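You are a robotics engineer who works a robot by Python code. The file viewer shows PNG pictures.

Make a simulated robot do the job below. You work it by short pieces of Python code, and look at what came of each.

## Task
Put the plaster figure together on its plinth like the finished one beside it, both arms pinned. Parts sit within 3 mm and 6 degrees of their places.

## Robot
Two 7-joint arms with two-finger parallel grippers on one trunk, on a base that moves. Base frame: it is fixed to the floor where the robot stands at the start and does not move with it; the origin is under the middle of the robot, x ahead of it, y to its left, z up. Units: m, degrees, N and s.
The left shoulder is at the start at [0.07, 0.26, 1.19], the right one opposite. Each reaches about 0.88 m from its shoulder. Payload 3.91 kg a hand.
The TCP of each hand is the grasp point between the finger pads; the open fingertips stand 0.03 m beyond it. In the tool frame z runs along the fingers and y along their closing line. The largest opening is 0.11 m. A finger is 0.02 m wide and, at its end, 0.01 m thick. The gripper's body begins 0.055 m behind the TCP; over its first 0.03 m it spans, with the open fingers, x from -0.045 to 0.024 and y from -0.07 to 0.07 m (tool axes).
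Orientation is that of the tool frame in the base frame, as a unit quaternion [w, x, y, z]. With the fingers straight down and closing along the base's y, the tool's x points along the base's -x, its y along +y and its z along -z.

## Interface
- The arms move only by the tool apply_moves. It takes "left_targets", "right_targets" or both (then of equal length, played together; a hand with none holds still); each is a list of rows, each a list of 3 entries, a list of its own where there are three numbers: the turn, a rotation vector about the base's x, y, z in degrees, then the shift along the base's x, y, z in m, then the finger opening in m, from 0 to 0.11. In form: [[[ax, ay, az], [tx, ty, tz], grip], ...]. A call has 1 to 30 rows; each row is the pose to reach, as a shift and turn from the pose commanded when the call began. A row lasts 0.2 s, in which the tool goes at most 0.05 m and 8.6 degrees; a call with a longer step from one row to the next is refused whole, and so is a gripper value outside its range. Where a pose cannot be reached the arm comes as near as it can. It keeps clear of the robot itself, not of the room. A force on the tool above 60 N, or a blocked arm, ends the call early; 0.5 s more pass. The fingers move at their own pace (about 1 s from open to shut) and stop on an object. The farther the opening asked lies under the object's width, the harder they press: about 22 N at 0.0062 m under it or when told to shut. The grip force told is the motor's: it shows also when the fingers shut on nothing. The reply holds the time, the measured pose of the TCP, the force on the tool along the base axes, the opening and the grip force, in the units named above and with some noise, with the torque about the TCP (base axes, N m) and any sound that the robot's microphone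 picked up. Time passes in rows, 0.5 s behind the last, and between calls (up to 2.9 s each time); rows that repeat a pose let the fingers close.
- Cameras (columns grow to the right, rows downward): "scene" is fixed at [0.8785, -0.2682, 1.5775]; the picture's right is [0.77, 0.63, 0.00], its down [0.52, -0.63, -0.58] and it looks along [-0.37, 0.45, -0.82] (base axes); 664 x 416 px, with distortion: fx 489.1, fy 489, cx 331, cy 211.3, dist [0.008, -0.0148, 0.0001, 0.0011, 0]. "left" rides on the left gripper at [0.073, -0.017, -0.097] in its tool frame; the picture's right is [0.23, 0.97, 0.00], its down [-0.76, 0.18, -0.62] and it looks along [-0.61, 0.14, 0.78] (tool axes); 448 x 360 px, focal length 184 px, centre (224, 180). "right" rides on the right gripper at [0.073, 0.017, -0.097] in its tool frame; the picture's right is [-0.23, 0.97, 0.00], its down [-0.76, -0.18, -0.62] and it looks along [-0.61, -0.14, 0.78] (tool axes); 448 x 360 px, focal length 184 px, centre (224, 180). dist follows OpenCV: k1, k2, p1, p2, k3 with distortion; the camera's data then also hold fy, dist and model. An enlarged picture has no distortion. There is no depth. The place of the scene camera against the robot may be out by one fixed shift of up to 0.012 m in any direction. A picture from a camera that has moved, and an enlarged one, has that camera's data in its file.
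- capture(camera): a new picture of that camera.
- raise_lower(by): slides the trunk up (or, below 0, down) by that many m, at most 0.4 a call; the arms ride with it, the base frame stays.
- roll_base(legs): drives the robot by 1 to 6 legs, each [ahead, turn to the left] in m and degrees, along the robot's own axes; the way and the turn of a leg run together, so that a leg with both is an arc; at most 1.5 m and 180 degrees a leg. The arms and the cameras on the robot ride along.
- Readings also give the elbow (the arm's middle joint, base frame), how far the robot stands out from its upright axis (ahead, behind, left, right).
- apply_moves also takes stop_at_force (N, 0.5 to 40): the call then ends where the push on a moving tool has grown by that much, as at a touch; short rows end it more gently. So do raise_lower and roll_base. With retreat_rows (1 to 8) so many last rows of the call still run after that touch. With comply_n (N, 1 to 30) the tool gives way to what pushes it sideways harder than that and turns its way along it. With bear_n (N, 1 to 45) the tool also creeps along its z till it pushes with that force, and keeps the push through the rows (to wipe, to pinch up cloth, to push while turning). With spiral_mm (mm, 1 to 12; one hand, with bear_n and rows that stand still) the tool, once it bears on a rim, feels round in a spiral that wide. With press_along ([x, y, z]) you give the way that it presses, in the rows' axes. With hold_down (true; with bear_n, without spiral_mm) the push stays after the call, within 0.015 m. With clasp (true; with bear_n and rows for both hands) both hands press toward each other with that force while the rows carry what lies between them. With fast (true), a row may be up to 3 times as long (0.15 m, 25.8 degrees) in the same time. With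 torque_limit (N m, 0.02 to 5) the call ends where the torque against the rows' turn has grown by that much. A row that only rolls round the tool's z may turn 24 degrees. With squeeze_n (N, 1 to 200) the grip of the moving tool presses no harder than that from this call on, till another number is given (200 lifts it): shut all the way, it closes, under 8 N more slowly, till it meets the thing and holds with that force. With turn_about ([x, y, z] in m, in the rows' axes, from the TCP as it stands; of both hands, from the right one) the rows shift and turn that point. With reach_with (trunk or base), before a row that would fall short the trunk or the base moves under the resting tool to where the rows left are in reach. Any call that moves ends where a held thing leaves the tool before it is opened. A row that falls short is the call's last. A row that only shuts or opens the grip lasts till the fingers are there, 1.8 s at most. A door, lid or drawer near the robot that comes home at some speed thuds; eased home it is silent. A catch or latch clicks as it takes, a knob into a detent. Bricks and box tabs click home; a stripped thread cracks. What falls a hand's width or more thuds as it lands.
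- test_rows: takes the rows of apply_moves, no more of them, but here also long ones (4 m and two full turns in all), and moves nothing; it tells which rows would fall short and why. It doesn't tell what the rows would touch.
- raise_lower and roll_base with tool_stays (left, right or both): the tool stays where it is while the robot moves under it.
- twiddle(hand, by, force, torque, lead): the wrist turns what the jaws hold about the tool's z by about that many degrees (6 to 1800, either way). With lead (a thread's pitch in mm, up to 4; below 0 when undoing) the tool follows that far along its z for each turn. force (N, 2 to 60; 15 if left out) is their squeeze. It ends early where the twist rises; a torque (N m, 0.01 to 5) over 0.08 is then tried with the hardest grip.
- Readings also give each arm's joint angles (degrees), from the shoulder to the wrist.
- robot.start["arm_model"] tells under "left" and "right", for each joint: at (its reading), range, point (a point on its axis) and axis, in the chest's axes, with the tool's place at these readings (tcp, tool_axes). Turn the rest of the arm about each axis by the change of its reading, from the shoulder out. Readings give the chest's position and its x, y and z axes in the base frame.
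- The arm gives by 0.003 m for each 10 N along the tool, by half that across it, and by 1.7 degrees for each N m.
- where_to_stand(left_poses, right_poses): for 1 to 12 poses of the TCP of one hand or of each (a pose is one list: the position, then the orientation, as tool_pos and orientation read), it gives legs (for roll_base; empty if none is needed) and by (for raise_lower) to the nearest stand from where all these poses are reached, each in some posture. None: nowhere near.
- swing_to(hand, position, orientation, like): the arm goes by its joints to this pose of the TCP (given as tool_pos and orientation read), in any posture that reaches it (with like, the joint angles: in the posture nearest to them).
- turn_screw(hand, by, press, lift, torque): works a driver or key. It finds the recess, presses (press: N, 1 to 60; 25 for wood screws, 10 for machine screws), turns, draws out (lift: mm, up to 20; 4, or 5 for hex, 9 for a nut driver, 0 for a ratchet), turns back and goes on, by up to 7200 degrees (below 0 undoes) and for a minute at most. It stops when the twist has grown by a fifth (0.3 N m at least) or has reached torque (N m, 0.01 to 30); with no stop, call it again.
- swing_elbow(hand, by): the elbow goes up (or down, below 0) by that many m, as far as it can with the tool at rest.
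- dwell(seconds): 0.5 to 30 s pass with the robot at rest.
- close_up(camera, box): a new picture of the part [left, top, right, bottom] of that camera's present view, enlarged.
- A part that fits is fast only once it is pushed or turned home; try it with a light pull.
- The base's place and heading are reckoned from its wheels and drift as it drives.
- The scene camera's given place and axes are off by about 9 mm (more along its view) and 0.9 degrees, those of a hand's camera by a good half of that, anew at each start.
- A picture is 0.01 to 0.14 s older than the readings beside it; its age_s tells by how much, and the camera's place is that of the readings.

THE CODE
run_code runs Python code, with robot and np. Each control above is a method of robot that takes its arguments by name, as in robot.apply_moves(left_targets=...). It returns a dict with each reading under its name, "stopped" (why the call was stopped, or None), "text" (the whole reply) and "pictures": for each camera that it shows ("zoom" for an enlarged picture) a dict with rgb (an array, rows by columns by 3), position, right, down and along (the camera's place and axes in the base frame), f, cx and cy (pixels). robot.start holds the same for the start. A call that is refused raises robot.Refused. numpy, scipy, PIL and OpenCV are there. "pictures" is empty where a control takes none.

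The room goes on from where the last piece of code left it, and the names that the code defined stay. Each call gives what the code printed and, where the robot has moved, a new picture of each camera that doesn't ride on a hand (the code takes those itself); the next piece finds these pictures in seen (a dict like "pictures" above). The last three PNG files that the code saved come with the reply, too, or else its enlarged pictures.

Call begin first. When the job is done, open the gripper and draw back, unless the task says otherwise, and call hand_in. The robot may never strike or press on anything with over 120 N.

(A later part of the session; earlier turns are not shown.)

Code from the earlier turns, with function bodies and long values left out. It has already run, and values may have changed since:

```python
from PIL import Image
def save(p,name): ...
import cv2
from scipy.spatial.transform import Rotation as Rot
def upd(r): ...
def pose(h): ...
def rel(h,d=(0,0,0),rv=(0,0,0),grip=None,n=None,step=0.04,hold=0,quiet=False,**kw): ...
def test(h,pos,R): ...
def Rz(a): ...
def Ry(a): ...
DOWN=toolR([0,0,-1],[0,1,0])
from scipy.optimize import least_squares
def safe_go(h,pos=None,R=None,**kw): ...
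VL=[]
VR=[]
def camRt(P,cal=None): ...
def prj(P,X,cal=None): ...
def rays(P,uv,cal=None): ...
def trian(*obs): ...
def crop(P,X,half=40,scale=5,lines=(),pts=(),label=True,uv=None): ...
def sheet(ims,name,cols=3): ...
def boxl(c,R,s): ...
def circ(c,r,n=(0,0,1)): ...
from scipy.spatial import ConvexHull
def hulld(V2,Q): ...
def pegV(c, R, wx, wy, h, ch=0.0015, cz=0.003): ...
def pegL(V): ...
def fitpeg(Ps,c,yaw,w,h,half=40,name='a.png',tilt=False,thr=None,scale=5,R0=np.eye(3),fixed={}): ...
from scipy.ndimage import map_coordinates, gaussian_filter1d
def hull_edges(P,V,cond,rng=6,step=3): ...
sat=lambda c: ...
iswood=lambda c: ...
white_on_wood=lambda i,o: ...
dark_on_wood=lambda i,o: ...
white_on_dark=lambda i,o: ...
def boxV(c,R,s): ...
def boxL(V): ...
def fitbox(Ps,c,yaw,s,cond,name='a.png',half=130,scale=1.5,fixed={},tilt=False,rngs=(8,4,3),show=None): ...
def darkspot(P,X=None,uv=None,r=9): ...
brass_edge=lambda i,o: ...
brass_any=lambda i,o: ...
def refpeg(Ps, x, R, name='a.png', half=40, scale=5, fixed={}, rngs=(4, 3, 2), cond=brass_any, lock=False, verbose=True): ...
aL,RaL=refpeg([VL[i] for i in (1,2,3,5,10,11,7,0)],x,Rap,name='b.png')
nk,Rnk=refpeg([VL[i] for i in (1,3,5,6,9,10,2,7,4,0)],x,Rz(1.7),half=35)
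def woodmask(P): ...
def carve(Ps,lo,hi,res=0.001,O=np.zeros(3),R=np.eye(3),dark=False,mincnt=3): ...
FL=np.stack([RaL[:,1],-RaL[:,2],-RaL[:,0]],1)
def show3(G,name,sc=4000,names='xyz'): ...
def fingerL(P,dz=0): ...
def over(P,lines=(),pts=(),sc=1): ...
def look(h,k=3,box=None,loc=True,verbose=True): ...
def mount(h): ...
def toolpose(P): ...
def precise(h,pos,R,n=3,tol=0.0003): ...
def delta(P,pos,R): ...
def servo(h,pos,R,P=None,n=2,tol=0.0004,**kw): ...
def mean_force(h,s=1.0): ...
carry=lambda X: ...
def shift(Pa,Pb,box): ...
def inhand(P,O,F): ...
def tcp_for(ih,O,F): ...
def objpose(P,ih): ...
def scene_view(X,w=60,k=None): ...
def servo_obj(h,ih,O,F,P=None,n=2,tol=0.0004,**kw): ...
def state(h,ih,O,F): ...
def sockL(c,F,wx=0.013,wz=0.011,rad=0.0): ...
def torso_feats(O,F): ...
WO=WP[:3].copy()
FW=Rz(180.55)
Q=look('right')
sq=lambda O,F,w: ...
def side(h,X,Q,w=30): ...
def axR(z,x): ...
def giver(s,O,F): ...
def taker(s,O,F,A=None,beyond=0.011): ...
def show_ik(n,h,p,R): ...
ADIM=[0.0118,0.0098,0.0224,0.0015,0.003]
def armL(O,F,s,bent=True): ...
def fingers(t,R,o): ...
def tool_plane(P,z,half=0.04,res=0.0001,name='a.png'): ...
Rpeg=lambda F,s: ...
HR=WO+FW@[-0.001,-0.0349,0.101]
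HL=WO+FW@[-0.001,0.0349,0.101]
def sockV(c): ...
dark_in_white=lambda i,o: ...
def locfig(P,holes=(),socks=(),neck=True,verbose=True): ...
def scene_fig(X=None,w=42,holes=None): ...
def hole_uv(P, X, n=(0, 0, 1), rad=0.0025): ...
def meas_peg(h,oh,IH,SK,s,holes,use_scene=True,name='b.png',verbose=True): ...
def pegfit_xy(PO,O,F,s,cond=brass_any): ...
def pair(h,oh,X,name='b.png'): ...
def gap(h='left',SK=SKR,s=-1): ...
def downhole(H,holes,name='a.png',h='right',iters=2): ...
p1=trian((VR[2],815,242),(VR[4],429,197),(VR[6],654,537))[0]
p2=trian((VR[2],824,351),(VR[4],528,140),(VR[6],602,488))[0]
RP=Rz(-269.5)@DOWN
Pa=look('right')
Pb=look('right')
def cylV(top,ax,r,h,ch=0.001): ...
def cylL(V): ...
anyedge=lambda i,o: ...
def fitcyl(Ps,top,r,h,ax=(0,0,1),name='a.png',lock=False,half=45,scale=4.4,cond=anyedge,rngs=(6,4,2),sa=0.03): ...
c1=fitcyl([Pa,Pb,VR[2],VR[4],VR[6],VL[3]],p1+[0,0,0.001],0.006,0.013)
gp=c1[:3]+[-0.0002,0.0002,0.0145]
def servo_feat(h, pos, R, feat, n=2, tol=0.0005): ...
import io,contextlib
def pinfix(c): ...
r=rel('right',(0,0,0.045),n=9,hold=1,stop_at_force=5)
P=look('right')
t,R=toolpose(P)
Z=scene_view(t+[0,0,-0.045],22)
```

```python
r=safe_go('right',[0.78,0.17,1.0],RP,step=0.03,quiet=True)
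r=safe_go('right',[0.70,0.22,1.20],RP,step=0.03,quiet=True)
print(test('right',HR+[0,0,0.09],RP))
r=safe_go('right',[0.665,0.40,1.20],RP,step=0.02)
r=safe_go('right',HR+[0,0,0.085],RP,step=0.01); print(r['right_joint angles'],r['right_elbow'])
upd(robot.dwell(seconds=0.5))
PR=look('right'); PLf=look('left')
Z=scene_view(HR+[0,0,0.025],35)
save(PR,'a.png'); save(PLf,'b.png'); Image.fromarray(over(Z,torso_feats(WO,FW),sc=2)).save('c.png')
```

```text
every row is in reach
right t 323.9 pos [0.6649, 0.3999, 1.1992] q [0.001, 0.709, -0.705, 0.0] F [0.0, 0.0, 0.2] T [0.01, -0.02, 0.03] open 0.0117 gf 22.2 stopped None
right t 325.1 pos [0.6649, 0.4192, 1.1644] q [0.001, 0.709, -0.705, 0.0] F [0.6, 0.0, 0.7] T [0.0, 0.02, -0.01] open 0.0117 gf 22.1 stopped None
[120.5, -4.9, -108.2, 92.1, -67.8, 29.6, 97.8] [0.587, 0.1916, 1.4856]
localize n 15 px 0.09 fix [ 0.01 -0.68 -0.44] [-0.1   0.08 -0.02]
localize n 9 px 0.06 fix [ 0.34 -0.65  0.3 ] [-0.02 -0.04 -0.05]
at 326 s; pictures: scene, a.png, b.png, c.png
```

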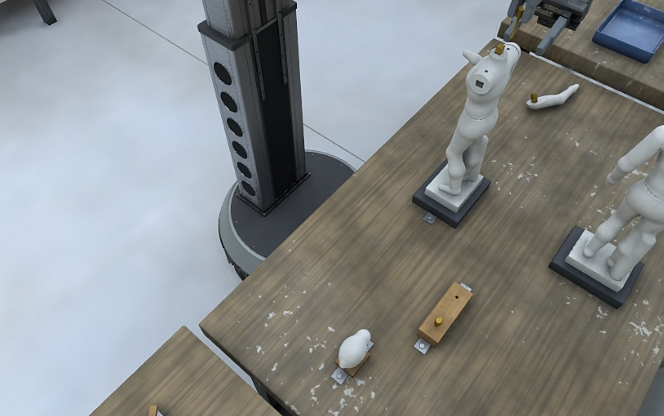

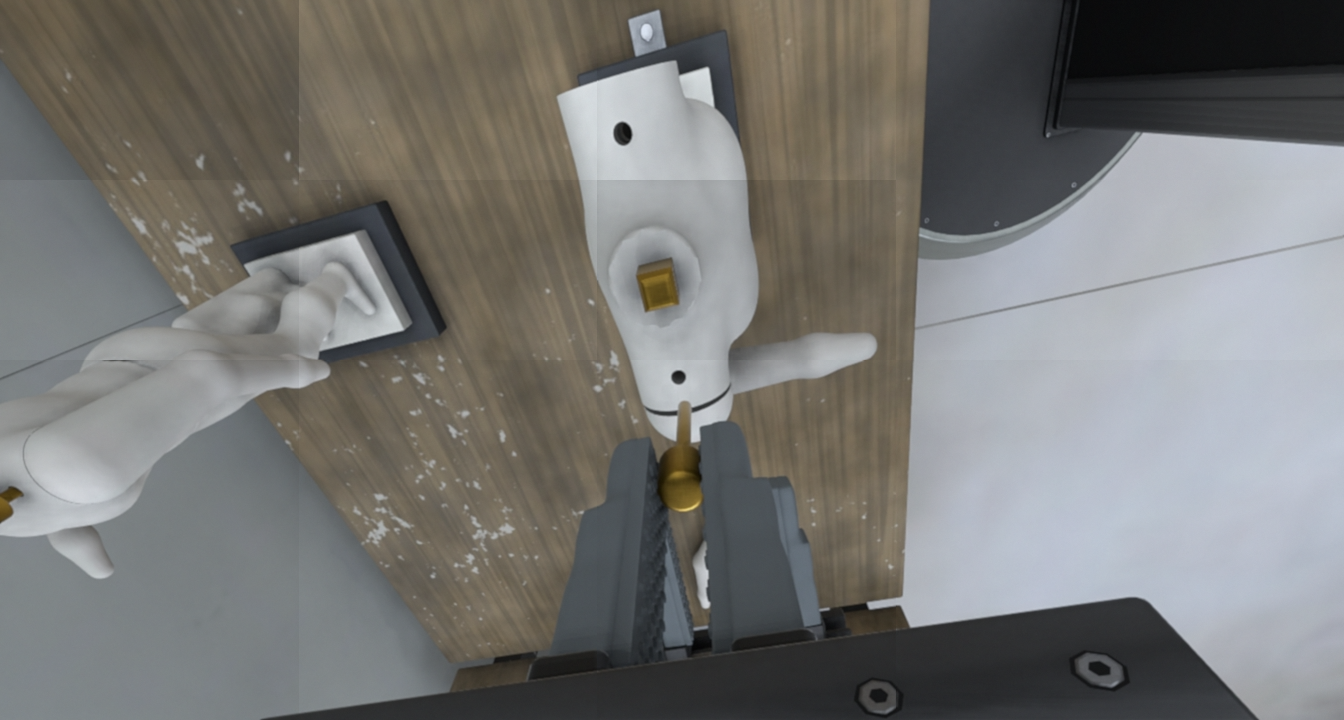

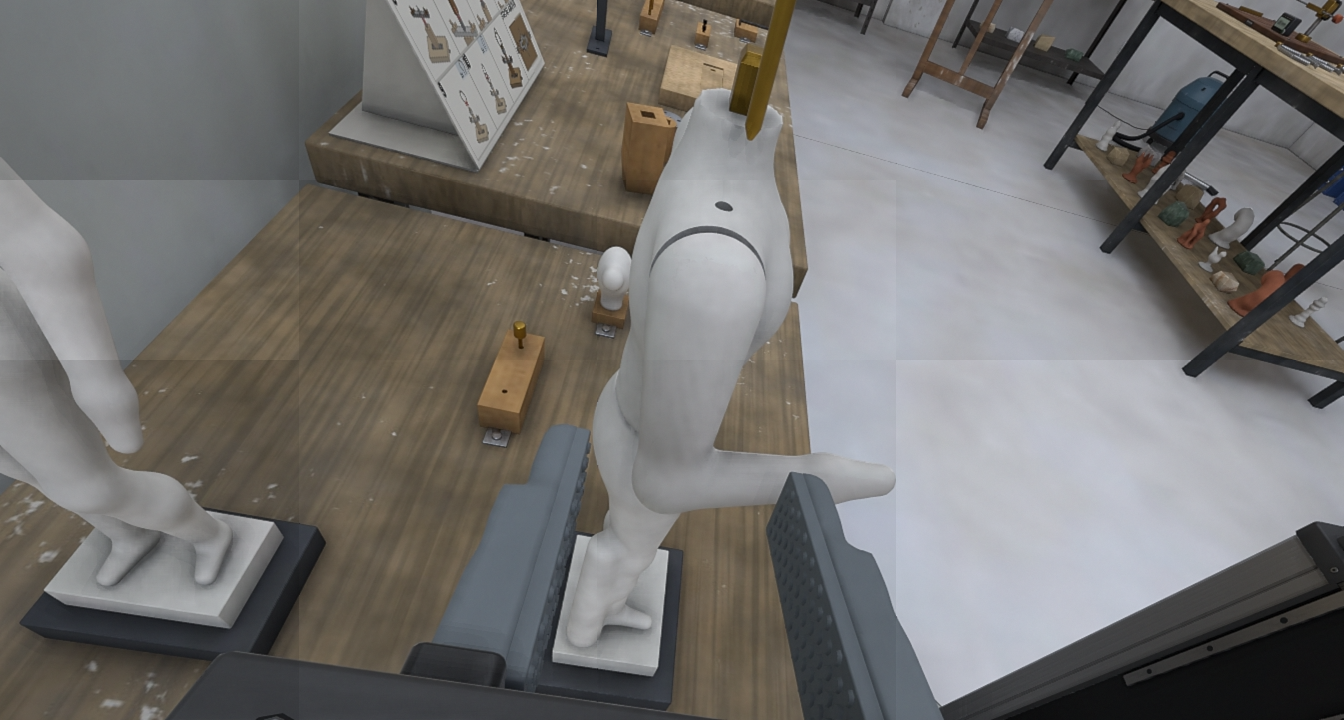

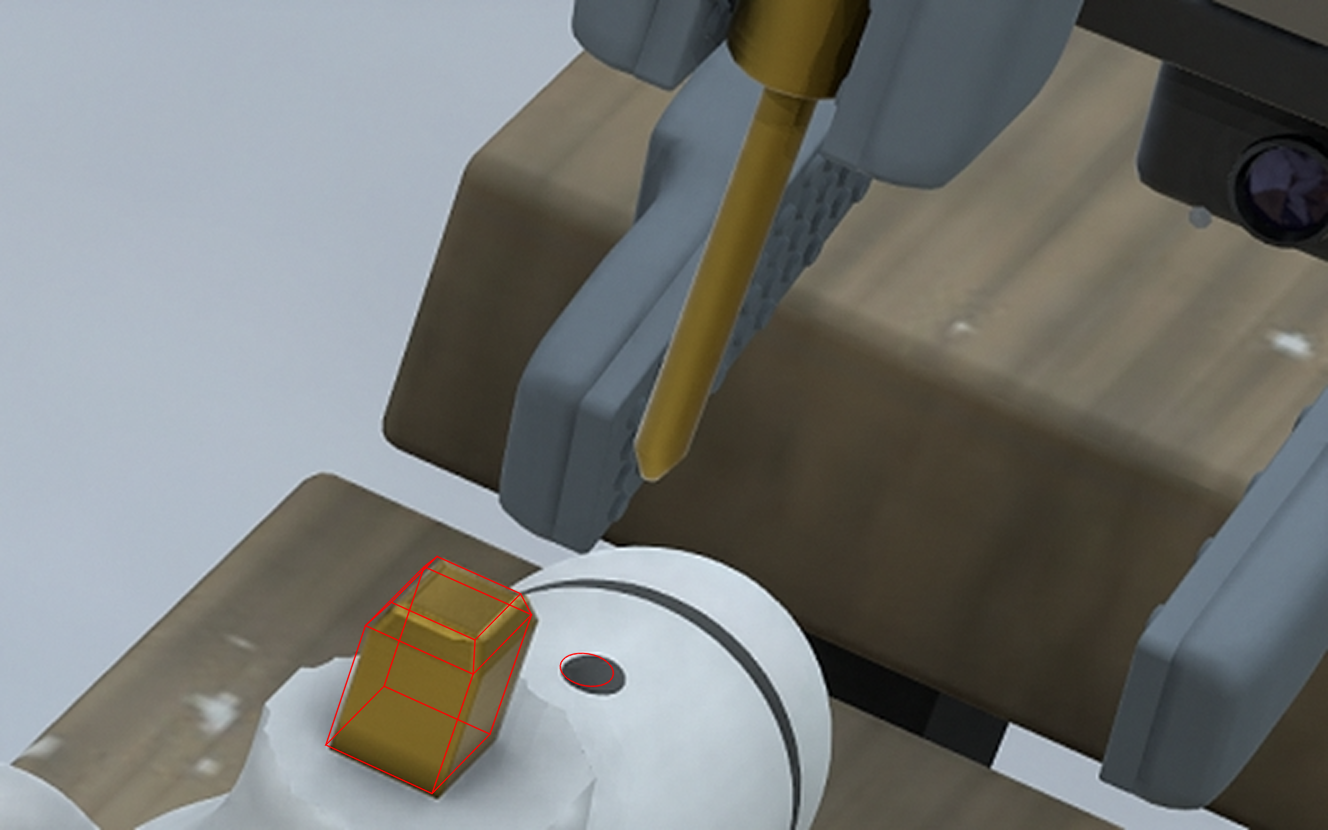

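```python
def shankV(tip,ax,L=0.036):
    ax=np.array(ax,float); ax/=np.linalg.norm(ax); tip=np.array(tip)
    return np.array(circ(tip,0.0008,ax)[:-1:2]+circ(tip+ax*0.003,0.002,ax)[:-1:2]+circ(tip+ax*L,0.002,ax)[:-1:2])
def outline(P,V,rng,cond,N=90):
    V2=prj(P,V); hv=V2[ConvexHull(V2).vertices]; hv=np.r_[hv,hv[:1]]; L=np.r_[0,np.cumsum(np.linalg.norm(np.diff(hv,axis=0),axis=1))]
    ts=np.linspace(0,L[-1],N,endpoint=False); at=lambda t:np.c_[np.interp(t%L[-1],L,hv[:,0]),np.interp(t%L[-1],L,hv[:,1])]
    q=at(ts); d=at(ts+1.5)-at(ts-1.5); d/=np.linalg.norm(d,axis=1)[:,None]; n=np.c_[d[:,1],-d[:,0]]; n*=np.sign(((q-q.mean(0))*n).sum(1))[:,None]
    if 'f32' not in P: P['f32']=P['rgb'].astype(np.float32)
    H,W=P['rgb'].shape[:2]; s=np.arange(-rng-3,rng+3.01,0.25); out=[]
    for a,b in zip(q,n):
        if not(rng+4<a[0]<W-rng-4 and rng+4<a[1]<H-rng-4): continue
        Q=(a+s[:,None]*b).astype(np.float32); pr=cv2.remap(P['f32'],Q[None,:,0].copy(),Q[None,:,1].copy(),cv2.INTER_LINEAR)[0]
        g=gaussian_filter1d(pr[:,2],3,order=1); g[:12]=0; g[-12:]=0; i=int(np.argmax(g))
        if g[i]>0.8 and 12<i<len(s)-13 and cond(pr[i-12],pr[i+12]): out.append(a+s[i]*b)
    return np.array(out).reshape(-1,2)
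def fitshank(Ps,tip,ax=(0,0,1),name='a.png',sa=0.1,rngs=(8,5,3,2),L=0.034):
    y0=np.r_[tip,ax[0]/ax[2],ax[1]/ax[2]]; sig=np.r_[[0.005]*3,sa,sa]; y=y0.copy(); mk=lambda y:shankV(y[:3],[y[3],y[4],1],L)
    for rng in rngs:
        obs=[(P,outline(P,mk(y),rng,lambda i,o:sat(i)>0.45 and sat(o)<0.3,200)) for P in Ps]; obs=[o for o in obs if len(o[1])>5]
        f=lambda y:np.concatenate([hulld(prj(P,mk(y)),Q) for P,Q in obs]+[(y-y0)/sig])
        y=least_squares(f,y,loss='soft_l1',f_scale=0.4,x_scale=np.r_[[0.001]*3,0.02,0.02]).x
    print('  tip',y[:3],'lean',np.degrees(y[3:5]).round(2),[(len(Q),round(float(np.median(np.abs(hulld(prj(P,mk(y)),Q)))),2)) for P,Q in obs])
    if name:
        ims=[]
        for P,Q in obs:
            V=mk(y); V2=prj(P,V); hv=V[ConvexHull(V2).vertices]; hf=int(0.022*P['f']/np.linalg.norm(y[:3]-camRt(P)[1]))
            ims.append(crop(P,y[:3]+[0,0,0.006],hf,230/hf,[np.r_[hv,hv[:1]]]+torso_feats(WO,FW),label=False))
        sheet(ims,name)
    return y[:3],np.array([y[3],y[4],1])/np.linalg.norm([y[3],y[4],1])
locfig(PR,[HR,HL]); locfig(PLf,[HR],neck=False); Z=scene_fig(HR+[0,0,0.018],42,[HR])
X,e=trian((PLf,750,139),(PR,685,403)); print(X,e)
tip,ax=fitshank([PR,PLf,Z],X)
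print(tip-HR)
```

```text
locfig right [-1.06 -1.09 -0.67] [-0.06 -0.03  0.01] holes [[0.4, -0.1], [-0.7, 0.1]] edges [(27, 0.06)]
  locfig left [-0.36 -0.49  0.12] [-0.04 -0.11 -0.03] holes [[0.0, 0.0]] edges []
[0.6633 0.4189 1.0967] [0.0734 0.0734]
  tip [0.6634 0.4191 1.0968] lean [ 1.1 -2.2] [(65, 0.3), (92, 0.28), (164, 0.25)]
[-0.0018  0.0022  0.018 ]
at 326 s; pictures: a.png
```

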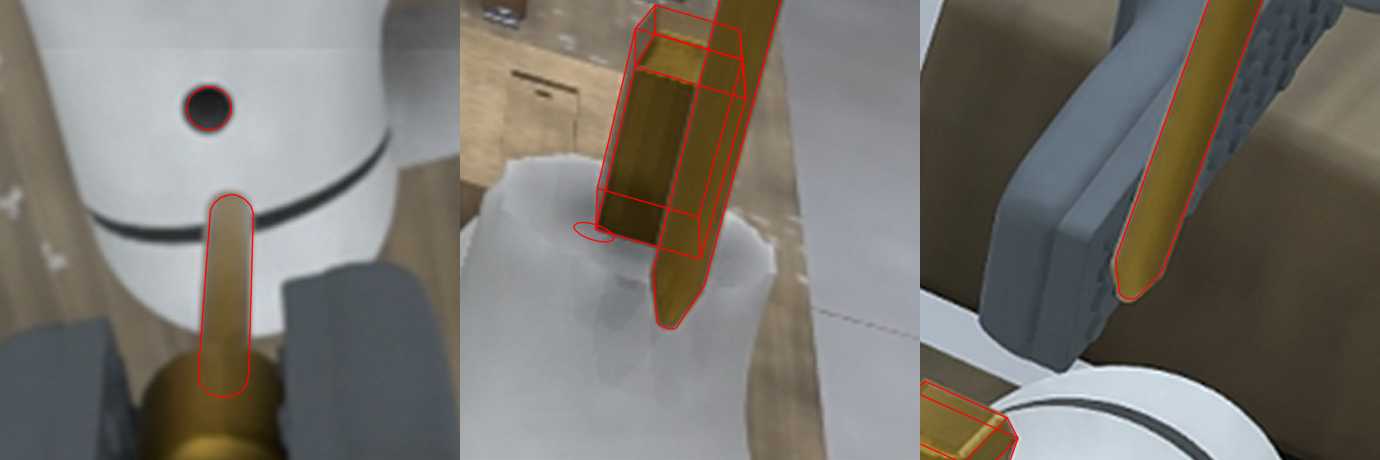

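```python
def frame_from_axis(ax):
    rv=np.cross([0,0,1],ax); return Rot.from_rotvec(rv).as_matrix()
IHp=inhand(PR,tip,frame_from_axis(ax)); print(IHp[0])
def meas_pin(H,holes,IH,other=None,name='a.png',sa=0.004):
    PR=look('right',verbose=False); locfig(PR,holes,verbose=False); Ps=[PR]
    tip,F=objpose(PR,IH); own=tip-H
    if other:
        PLf=look('left',verbose=False); locfig(PLf,[H],neck=False,verbose=False); Ps.append(PLf)
    Ps.append(scene_fig(H+[0,0,0.015],42,[H]))
    tip,ax=fitshank(Ps,tip,F[:,2],name=name,sa=sa); print('  own',(own*1000).round(2),'fit',((tip-H)*1000).round(2))
    return tip,ax,PR
d,rv=delta(PR,*tcp_for(IHp,HR+[0,0,0.007],np.eye(3))); print(d,rv)
r=rel('right',d,rv,n=5,hold=1,stop_at_force=2.5)
tip,ax,PR=meas_pin(HR,[HR,HL],IHp,True,sa=0.02)
```

```text
[-0.0014  0.0006  0.0678]
[ 0.0005  0.0004 -0.011 ] [-2.198  -1.0956 -0.    ]
right t 327.1 pos [0.664, 0.4176, 1.1528] q [0.008, 0.71, -0.704, 0.021] F [-0.3, 0.1, -0.4] T [-0.02, 0.0, -0.01] open 0.0117 gf 21.8 stopped None
  tip [0.6653 0.4167 1.0855] lean [-0.51  1.34] [(61, 0.26), (109, 0.23), (136, 0.27)]
  own [-0.16  0.11  7.49] fit [ 0.12 -0.28  6.76]
at 327 s; pictures: scene, a.png
```

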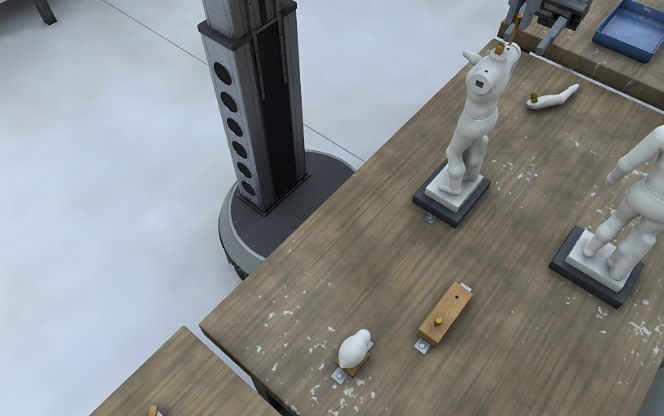

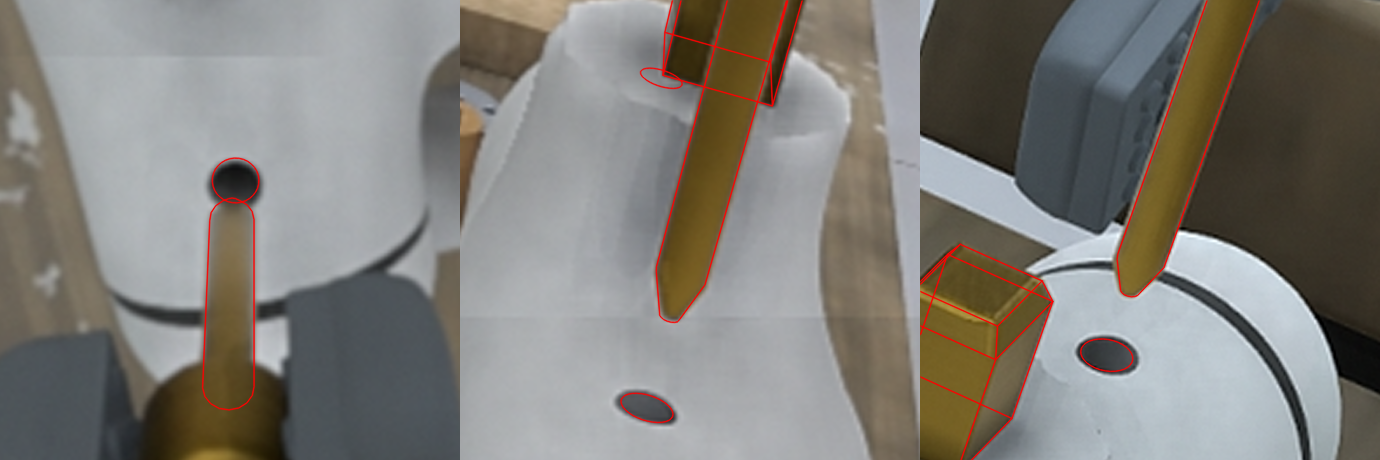

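```python
f0=mean_force('right',1); z0=pose('right')[0][2]-(tip-HR)[2]; print(f0)
r=rel('right',(0,0.0004,-0.015),n=12,hold=1,stop_at_force=3); print('depth',z0-pose('right')[0][2],mean_force('right',1)-f0)
if not r['stopped']:
    r=rel('right',(0,0,-0.012),n=12,hold=1,stop_at_force=4); print('depth',z0-pose('right')[0][2],mean_force('right',1)-f0)
Z=scene_view(HR+[0,0,0.01],30); ZL=side('left',HR+[0,0.005,0],PLf,w=35)
sheet([Z['rgb'],ZL['rgb']],'a.png',2)
```

```text
[ 0.31  0.15 -0.13]
right t 331.0 pos [0.6656, 0.4186, 1.138] q [0.007, 0.71, -0.704, 0.02] F [-0.3, -0.5, -0.3] T [-0.01, -0.01, 0.01] open 0.0117 gf 21.9 stopped None
depth 0.0077421699199222704 [-0.49  0.15 -0.27]
right t 334.8 pos [0.6649, 0.4176, 1.1275] q [0.007, 0.71, -0.704, 0.02] F [-0.2, -0.9, -0.4] T [-0.04, -0.02, -0.01] open 0.0117 gf 22.0 stopped None
depth 0.018242169919922224 [-0.37 -0.55 -0.11]
at 336 s; pictures: scene, a.png
```

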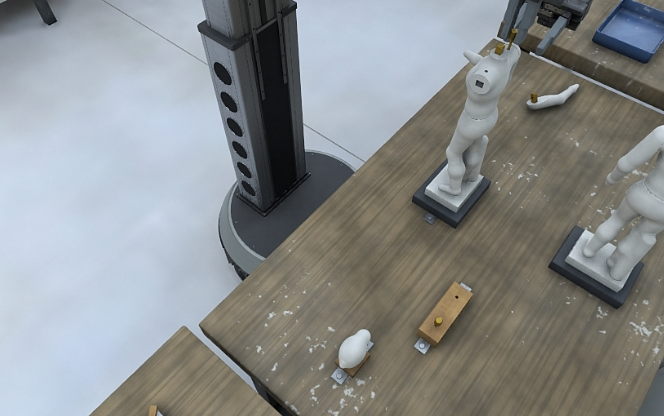

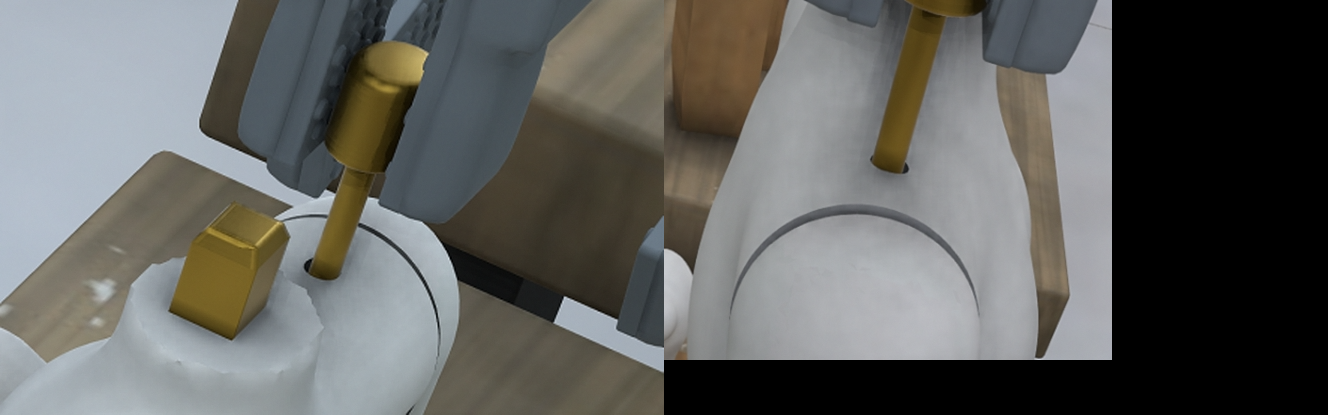

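```python
r=rel('right',(0,0,-0.0155),n=16,hold=1,stop_at_force=4); print('depth',z0-pose('right')[0][2],mean_force('right',1)-f0)
Z=scene_view(HR+[0,0,0.01],30); ZL=side('left',HR+[0,0.005,0],PLf,w=35)
sheet([Z['rgb'],ZL['rgb']],'a.png',2)
# the model's pin for comparison
Pm=VL[8]; Pm['fix']=np.zeros(6)
Xm=np.array([0.9742-0.0349,0.4078-0.001,HR[2]])
sheet([crop(Pm,Xm+[0,0,0.01],60,5,[circ(Xm,0.0026)]+[circ(Xm+[0,0,z],0.006) for z in (0.008,0.022)]),crop(Q,Xm+[0,0,0.01],40,7.5,[circ(Xm,0.0026)]+[circ(Xm+[0,0,z],0.006) for z in (0.008,0.022)])],'b.png',2)
```

```text
right t 339.2 pos [0.6661, 0.4208, 1.1157] q [0.008, 0.71, -0.704, 0.021] F [0.2, -0.2, 0.6] T [-0.04, 0.01, -0.02] open 0.0117 gf 22.1 stopped stopped in row 14 (right hand): the force on the tool changed by as much as was asked; the commanded pose now lies on the row's line, as far along as the tool got
depth 0.030042169919922257 [-0.87 -0.71  0.72]
at 340 s; pictures: scene, a.png, b.png
```

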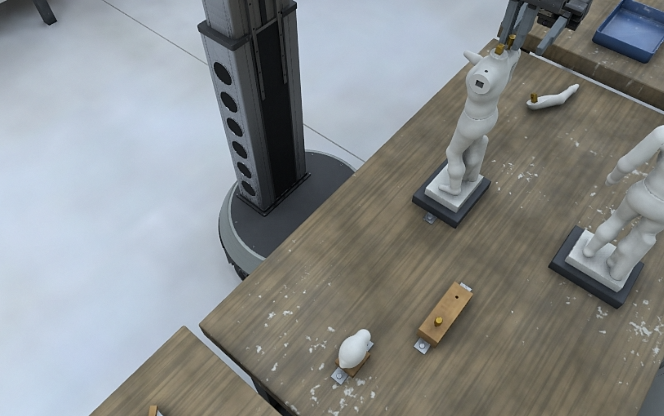

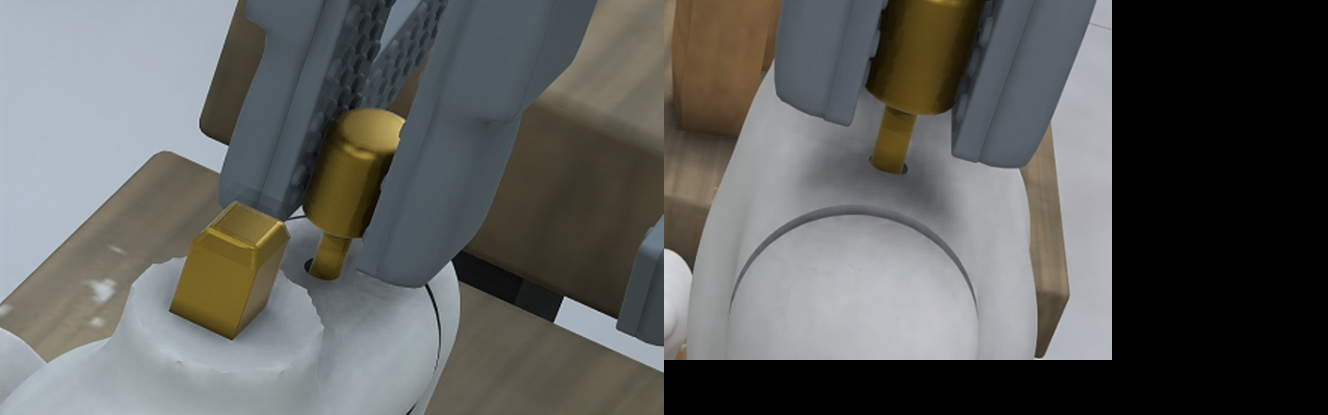

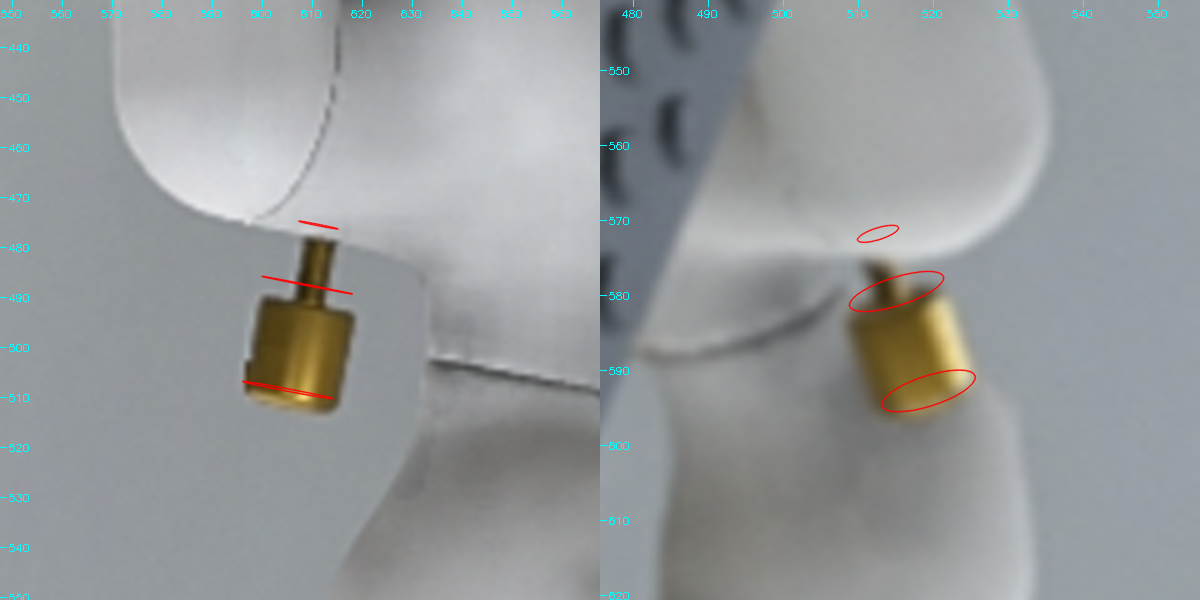

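```python
rel('right',grip=0.022,n=1,hold=1)
rel('right',(0,0,0.06),n=6,stop_at_force=3)
PR=look('right'); locfig(PR,[HL]); PLf=look('left'); Z=scene_fig(HR+[0,0,0.01],42,[HL])
y=fitcyl([PR,PLf,Z],HR+[0,0,0.0225],0.006,0.014,half=60,scale=4,lock=True); print(y[:3]-HR)
save(PLf,'b.png')
```

```text
right t 340.9 pos [0.6663, 0.4212, 1.1156] q [0.008, 0.71, -0.704, 0.021] F [0.4, 0.7, 0.1] T [0.03, 0.02, 0.02] open 0.0226 gf 0.1 stopped None
right t 343.7 pos [0.665, 0.4183, 1.1759] q [0.007, 0.71, -0.704, 0.02] F [0.0, 1.4, 0.3] T [0.02, -0.02, 0.01] open 0.0226 gf 0.1 stopped None
localize n 11 px 0.06 fix [ 0.08 -1.11 -0.35] [-0.08  0.   -0.04]
  locfig right [-0.85 -0.45  0.42] [-0.16 -0.08 -0.02] holes [[-0.9, -2.4]] edges [(39, 0.49)]
localize n 9 px 0.06 fix [ 0.34 -0.69  0.26] [-0.02 -0.04 -0.05]
Traceback (most recent call last):
  File "code83", line 4, in <module>
    PR=look('right'); locfig(PR,[HL]); PLf=look('left'); Z=scene_fig(HR+[0,0,0.01],42,[HL])
                                                           ~~~~~~~~~^^^^^^^^^^^^^^^^^^^^^^^
  File "code66", line 4, in scene_fig
    hs=[(H,np.array(darkspot(Z,H,r=18))) for H in (holes if holes is not None else (HR,HL))]
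                    ~~~~~~~~^^^^^^^^^^
  File "code28", line 8, in darkspot
    return c[0]+(w*xx).sum()/w.sum(),c[1]+(w*yy).sum()/w.sum()
                 ~^~~
ValueError: operands could not be broadcast together with shapes (8,37) (37,37)
at 344 s; pictures: scene, 1823_zoom.png, 1824_zoom.png, 1825_zoom.png
```

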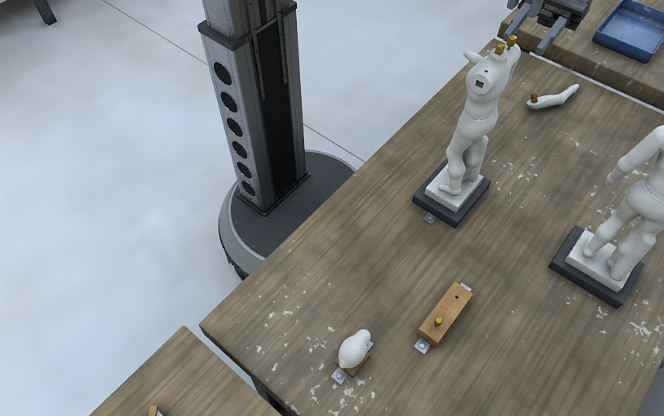

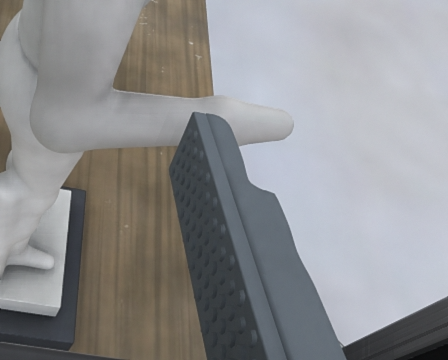

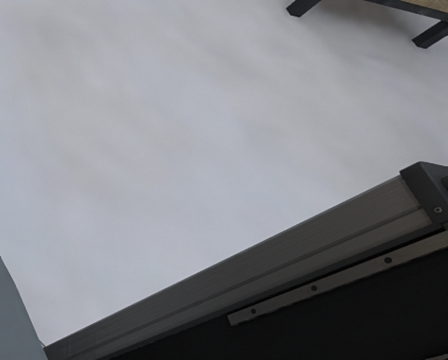

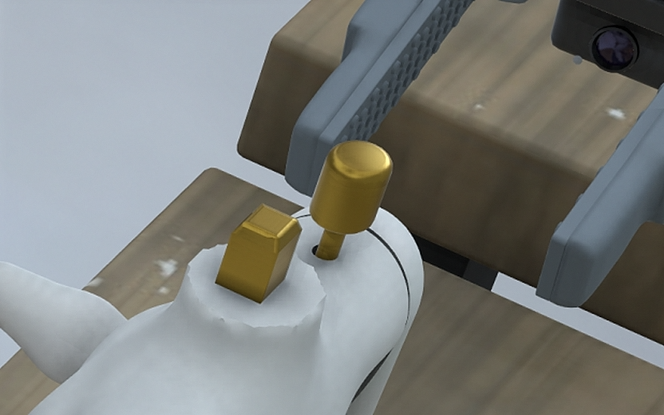

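```python
PRa=PR; PLa=PLf
rel('right',(0,0,0.03),n=2,quiet=True)
r=safe_go('right',[0.66,0.36,1.20],Rz(-180)@DOWN,step=0.02,quiet=True); upd(robot.dwell(seconds=0.5)); PRb=look('right')
r=safe_go('right',[0.62,0.30,1.20],Rz(-100)@DOWN,step=0.02,quiet=True)
r=safe_go('right',[0.60,0.16,1.12],Rz(-90)@DOWN,step=0.02); print(r['right_joint angles'])
Z=scene_view(WO+[0,0,0.095],42)
y=fitcyl([PRa,PLa,PRb,Z],HR+[0,0,0.0225],0.006,0.014,half=60,scale=4,lock=True); print(y[:3]-HR)
nk2,Rnk2=refpeg([PRa,PRb,Z],np.r_[WO+FW@[0.001,0,0.1136],0,nk[4:]],FW,lock=True,name=None); print(nk2[:3]-(WO+FW@[0.001,0,0.1136]))
X,e=trian(*[(Q_,*darkspot(Q_,HL,r=18 if Q_ is Z else 15)) for Q_ in (PRa,PRb,Z)]); print((X-HL)*1000,e)
pg,Rg=giver(1,aL[:3],FL)
p,R=pose('left')
r=safe_go('left',[0.62,0.62,1.08],R,step=0.03,quiet=True)
print(test('left',[0.62,0.70,1.0],Rz(-250)@DOWN))
```

```text
localize n 14 px 0.08 fix [ 0.24 -0.44  0.68] [-0.03 -0.04  0.  ]
right t 353.5 pos [0.5984, 0.1608, 1.12] q [0.0, 0.709, 0.706, 0.001] F [0.3, -1.1, 0.4] T [0.01, 0.01, 0.03] open 0.0226 gf 0.1 stopped None
[127.8, 30.9, -125.6, 132.4, -58.5, 14.4, -84.2]
top [0.6657 0.4188 1.1003] lean [-4.17 12.72] r,h [ 6. 14.] [(23, 0.95), (26, 0.76), (43, 0.28), (35, 0.55)]
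[0.0006 0.0018 0.0215]
foot [0.6641 0.3822 1.0909] dims [ 9.7   9.81 13.69  1.09  2.11] R [[-0.9995, 0.0236, -0.022], [-0.0234, -0.9997, -0.0096], [-0.0223, -0.0091, 0.9997]] n,med [(60, 0.75), (81, 0.16), (196, 0.29)]
[ 0.0006  0.0002 -0.0004]
[ 0.1164  0.3529 -0.5839] [0.3192 0.3434 0.1402]
every row is in reach
at 355 s; pictures: scene, a.png
```

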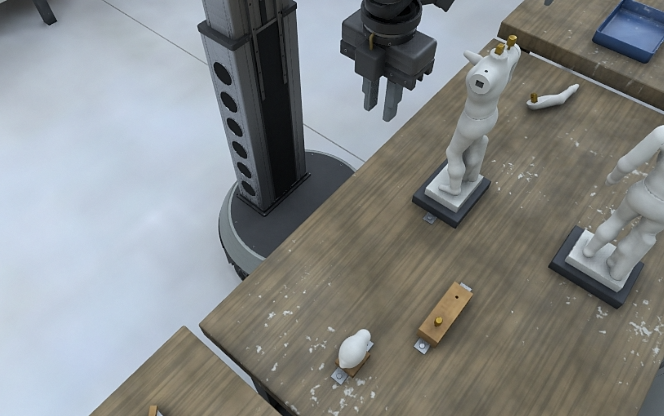

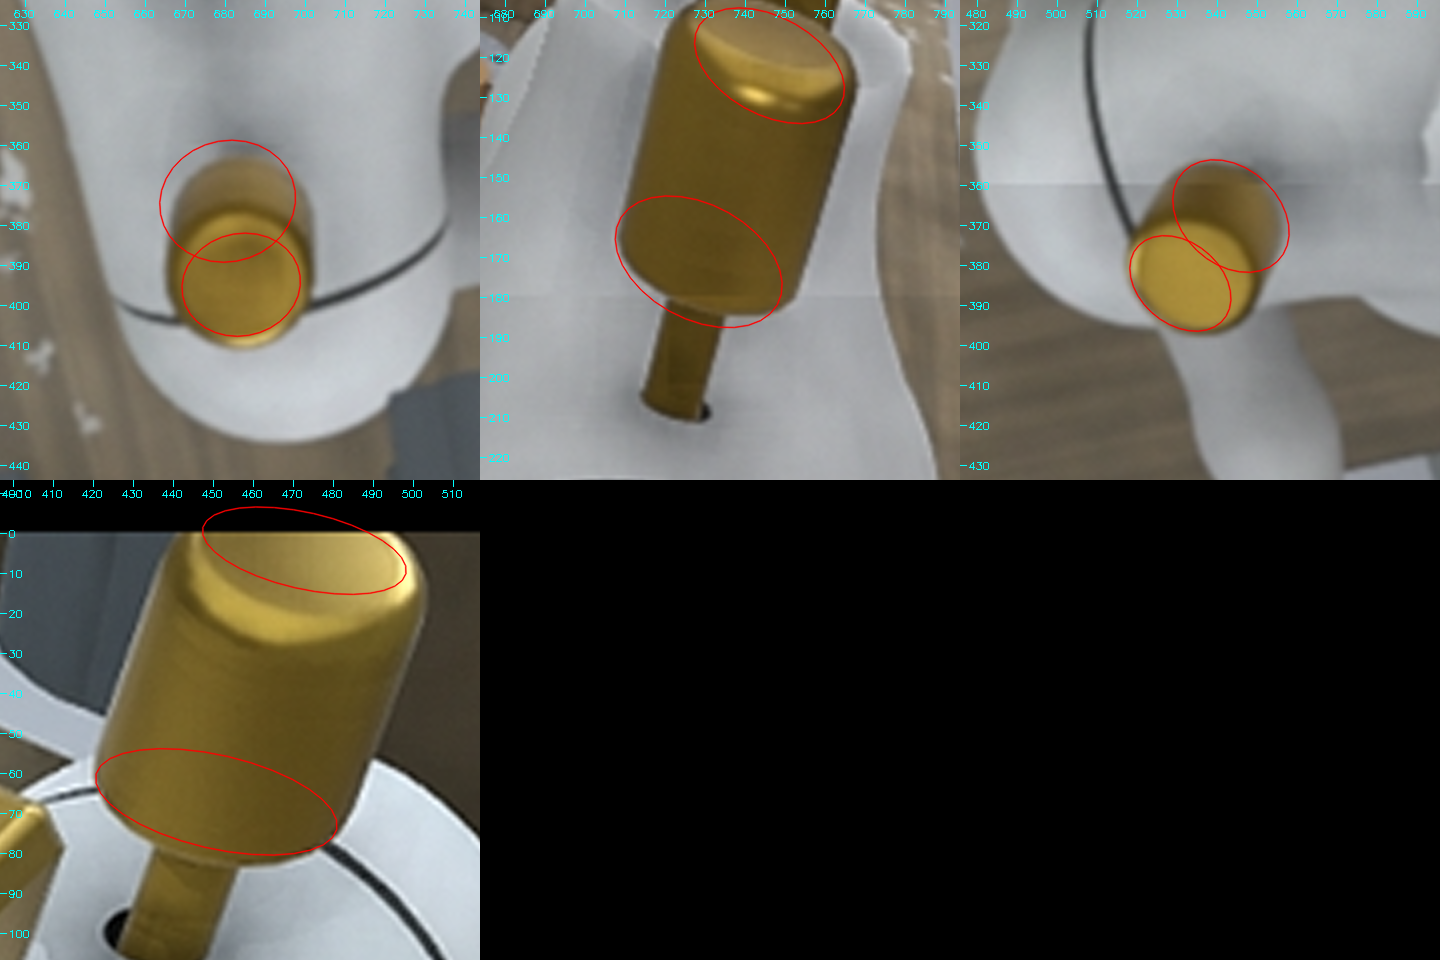

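```python
rel('left',grip=0.035,n=1,quiet=True)
r=safe_go('left',[0.62,0.70,1.0],Rz(-250)@DOWN,step=0.03,quiet=True)
r=safe_go('left',[0.62,0.74,0.92],Rz(-130)@DOWN,step=0.03,quiet=True)
print(test('left',pg-Rg[:,2]*0.05,Rg))
r=safe_go('left',pg-Rg[:,2]*0.05,Rg,step=0.02); print(r['left_joint angles']); upd(robot.dwell(seconds=0.5))
Pc=look('left')
aL2,RaL2=refpeg([Pc]+[VL[i] for i in (2,3,5,10,11)],np.r_[aL[:4],ADIM],RaL,lock=True,half=50,scale=4); print(aL2[:3]-aL[:3])
P=servo('left',pg-Rg[:,2]*0.025,Rg,P=Pc,n=1,stop_at_force=3)
P=servo('left',pg,Rg,P=P,n=1,stop_at_force=3,tol=0.0006)
save(P,'b.png')
```

```text
every row is in reach
left t 365.3 pos [0.6395, 0.7482, 0.8142] q [0.146, 0.828, 0.515, 0.165] F [-0.5, -0.6, -0.1] T [-0.04, -0.02, 0.0] open 0.0352 gf 0.1 stopped None
[67.5, 57.5, -118.1, 108.7, -20.7, -37.3, 4.0]
localize n 86 px 0.08 fix [ 1.54 -0.83 -0.02] [ 0.07  0.04 -0.04]
foot [0.6732 0.7407 0.7406] dims [11.8  9.8 22.4  1.5  3. ] R [[0.4828, 0.8754, 0.0236], [-0.8291, 0.4656, -0.3097], [-0.2821, 0.1299, 0.9505]] n,med [(123, 0.14), (37, 0.57), (43, 1.16), (55, 0.99), (70, 0.12), (87, 0.15)]
[-0.0016 -0.0004 -0.0002]
  err mm [  9.42  -1.42 -23.64] deg [ 0.07 -0.34 -0.07] n 86
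  err mm [-0.04  1.08  0.29] deg [0.15 0.3  0.02] n 82
  err mm [ 10.72  -0.67 -22.2 ] deg [0.15 0.3  0.02] n 82
  err mm [-0.06  0.2  -0.17] deg [-0.2  -0.05  0.02] n 75
at 370 s; pictures: scene, a.png, b.png
```

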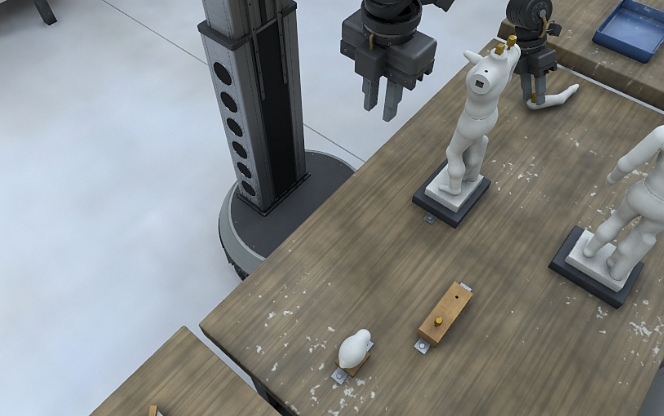

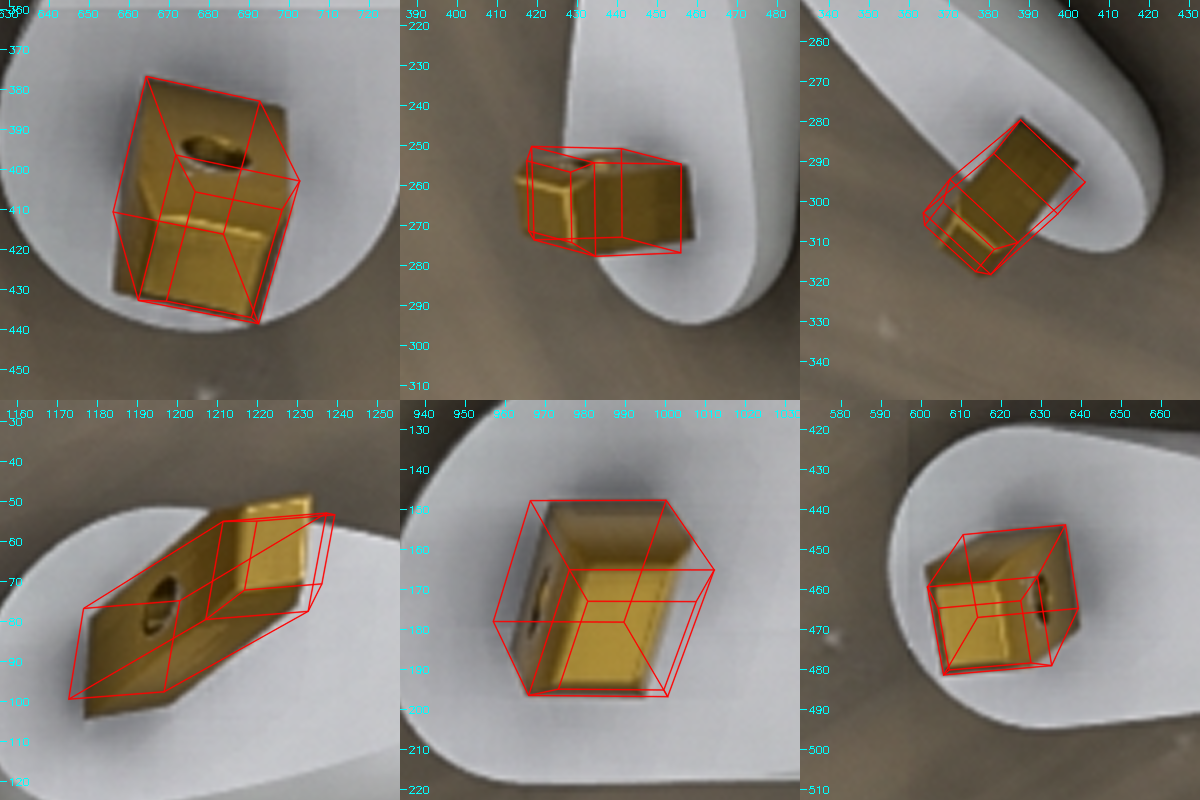

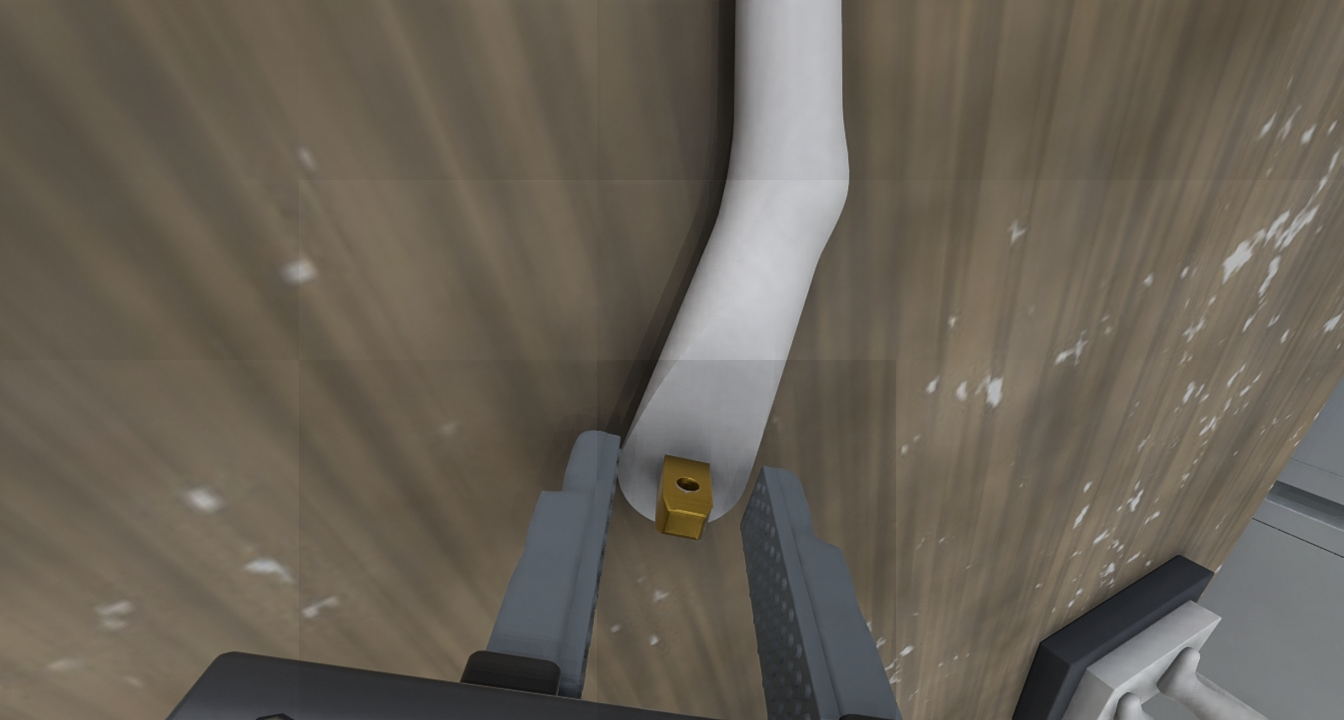

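```python
Z=scene_view(aL[:3],25)
L=pegL(pegV(aL[:3],RaL,*ADIM))
sheet([crop(Q_,aL[:3]+RaL[:,2]*0.01,60,4,L) for Q_ in (Pc,P,Z)],'b.png')
aL2,RaL2=refpeg([Pc,P,Z],np.r_[aL[:4],ADIM],RaL,lock=True,half=60,scale=4); print(aL2[:3]-aL[:3],Rot.from_matrix(RaL2@RaL.T).as_rotvec(degrees=True))
```

```text
foot [0.674  0.7396 0.7407] dims [11.8  9.8 22.4  1.5  3. ] R [[0.8074, 0.4584, 0.3714], [-0.3772, 0.8851, -0.2724], [-0.4536, 0.0799, 0.8876]] n,med [(52, 0.92), (57, 1.24), (280, 3.46)]
[-0.0008 -0.0015 -0.0001] [ 15.9787  -4.2501 -33.5409]
at 370 s; pictures: b.png, a.png
```

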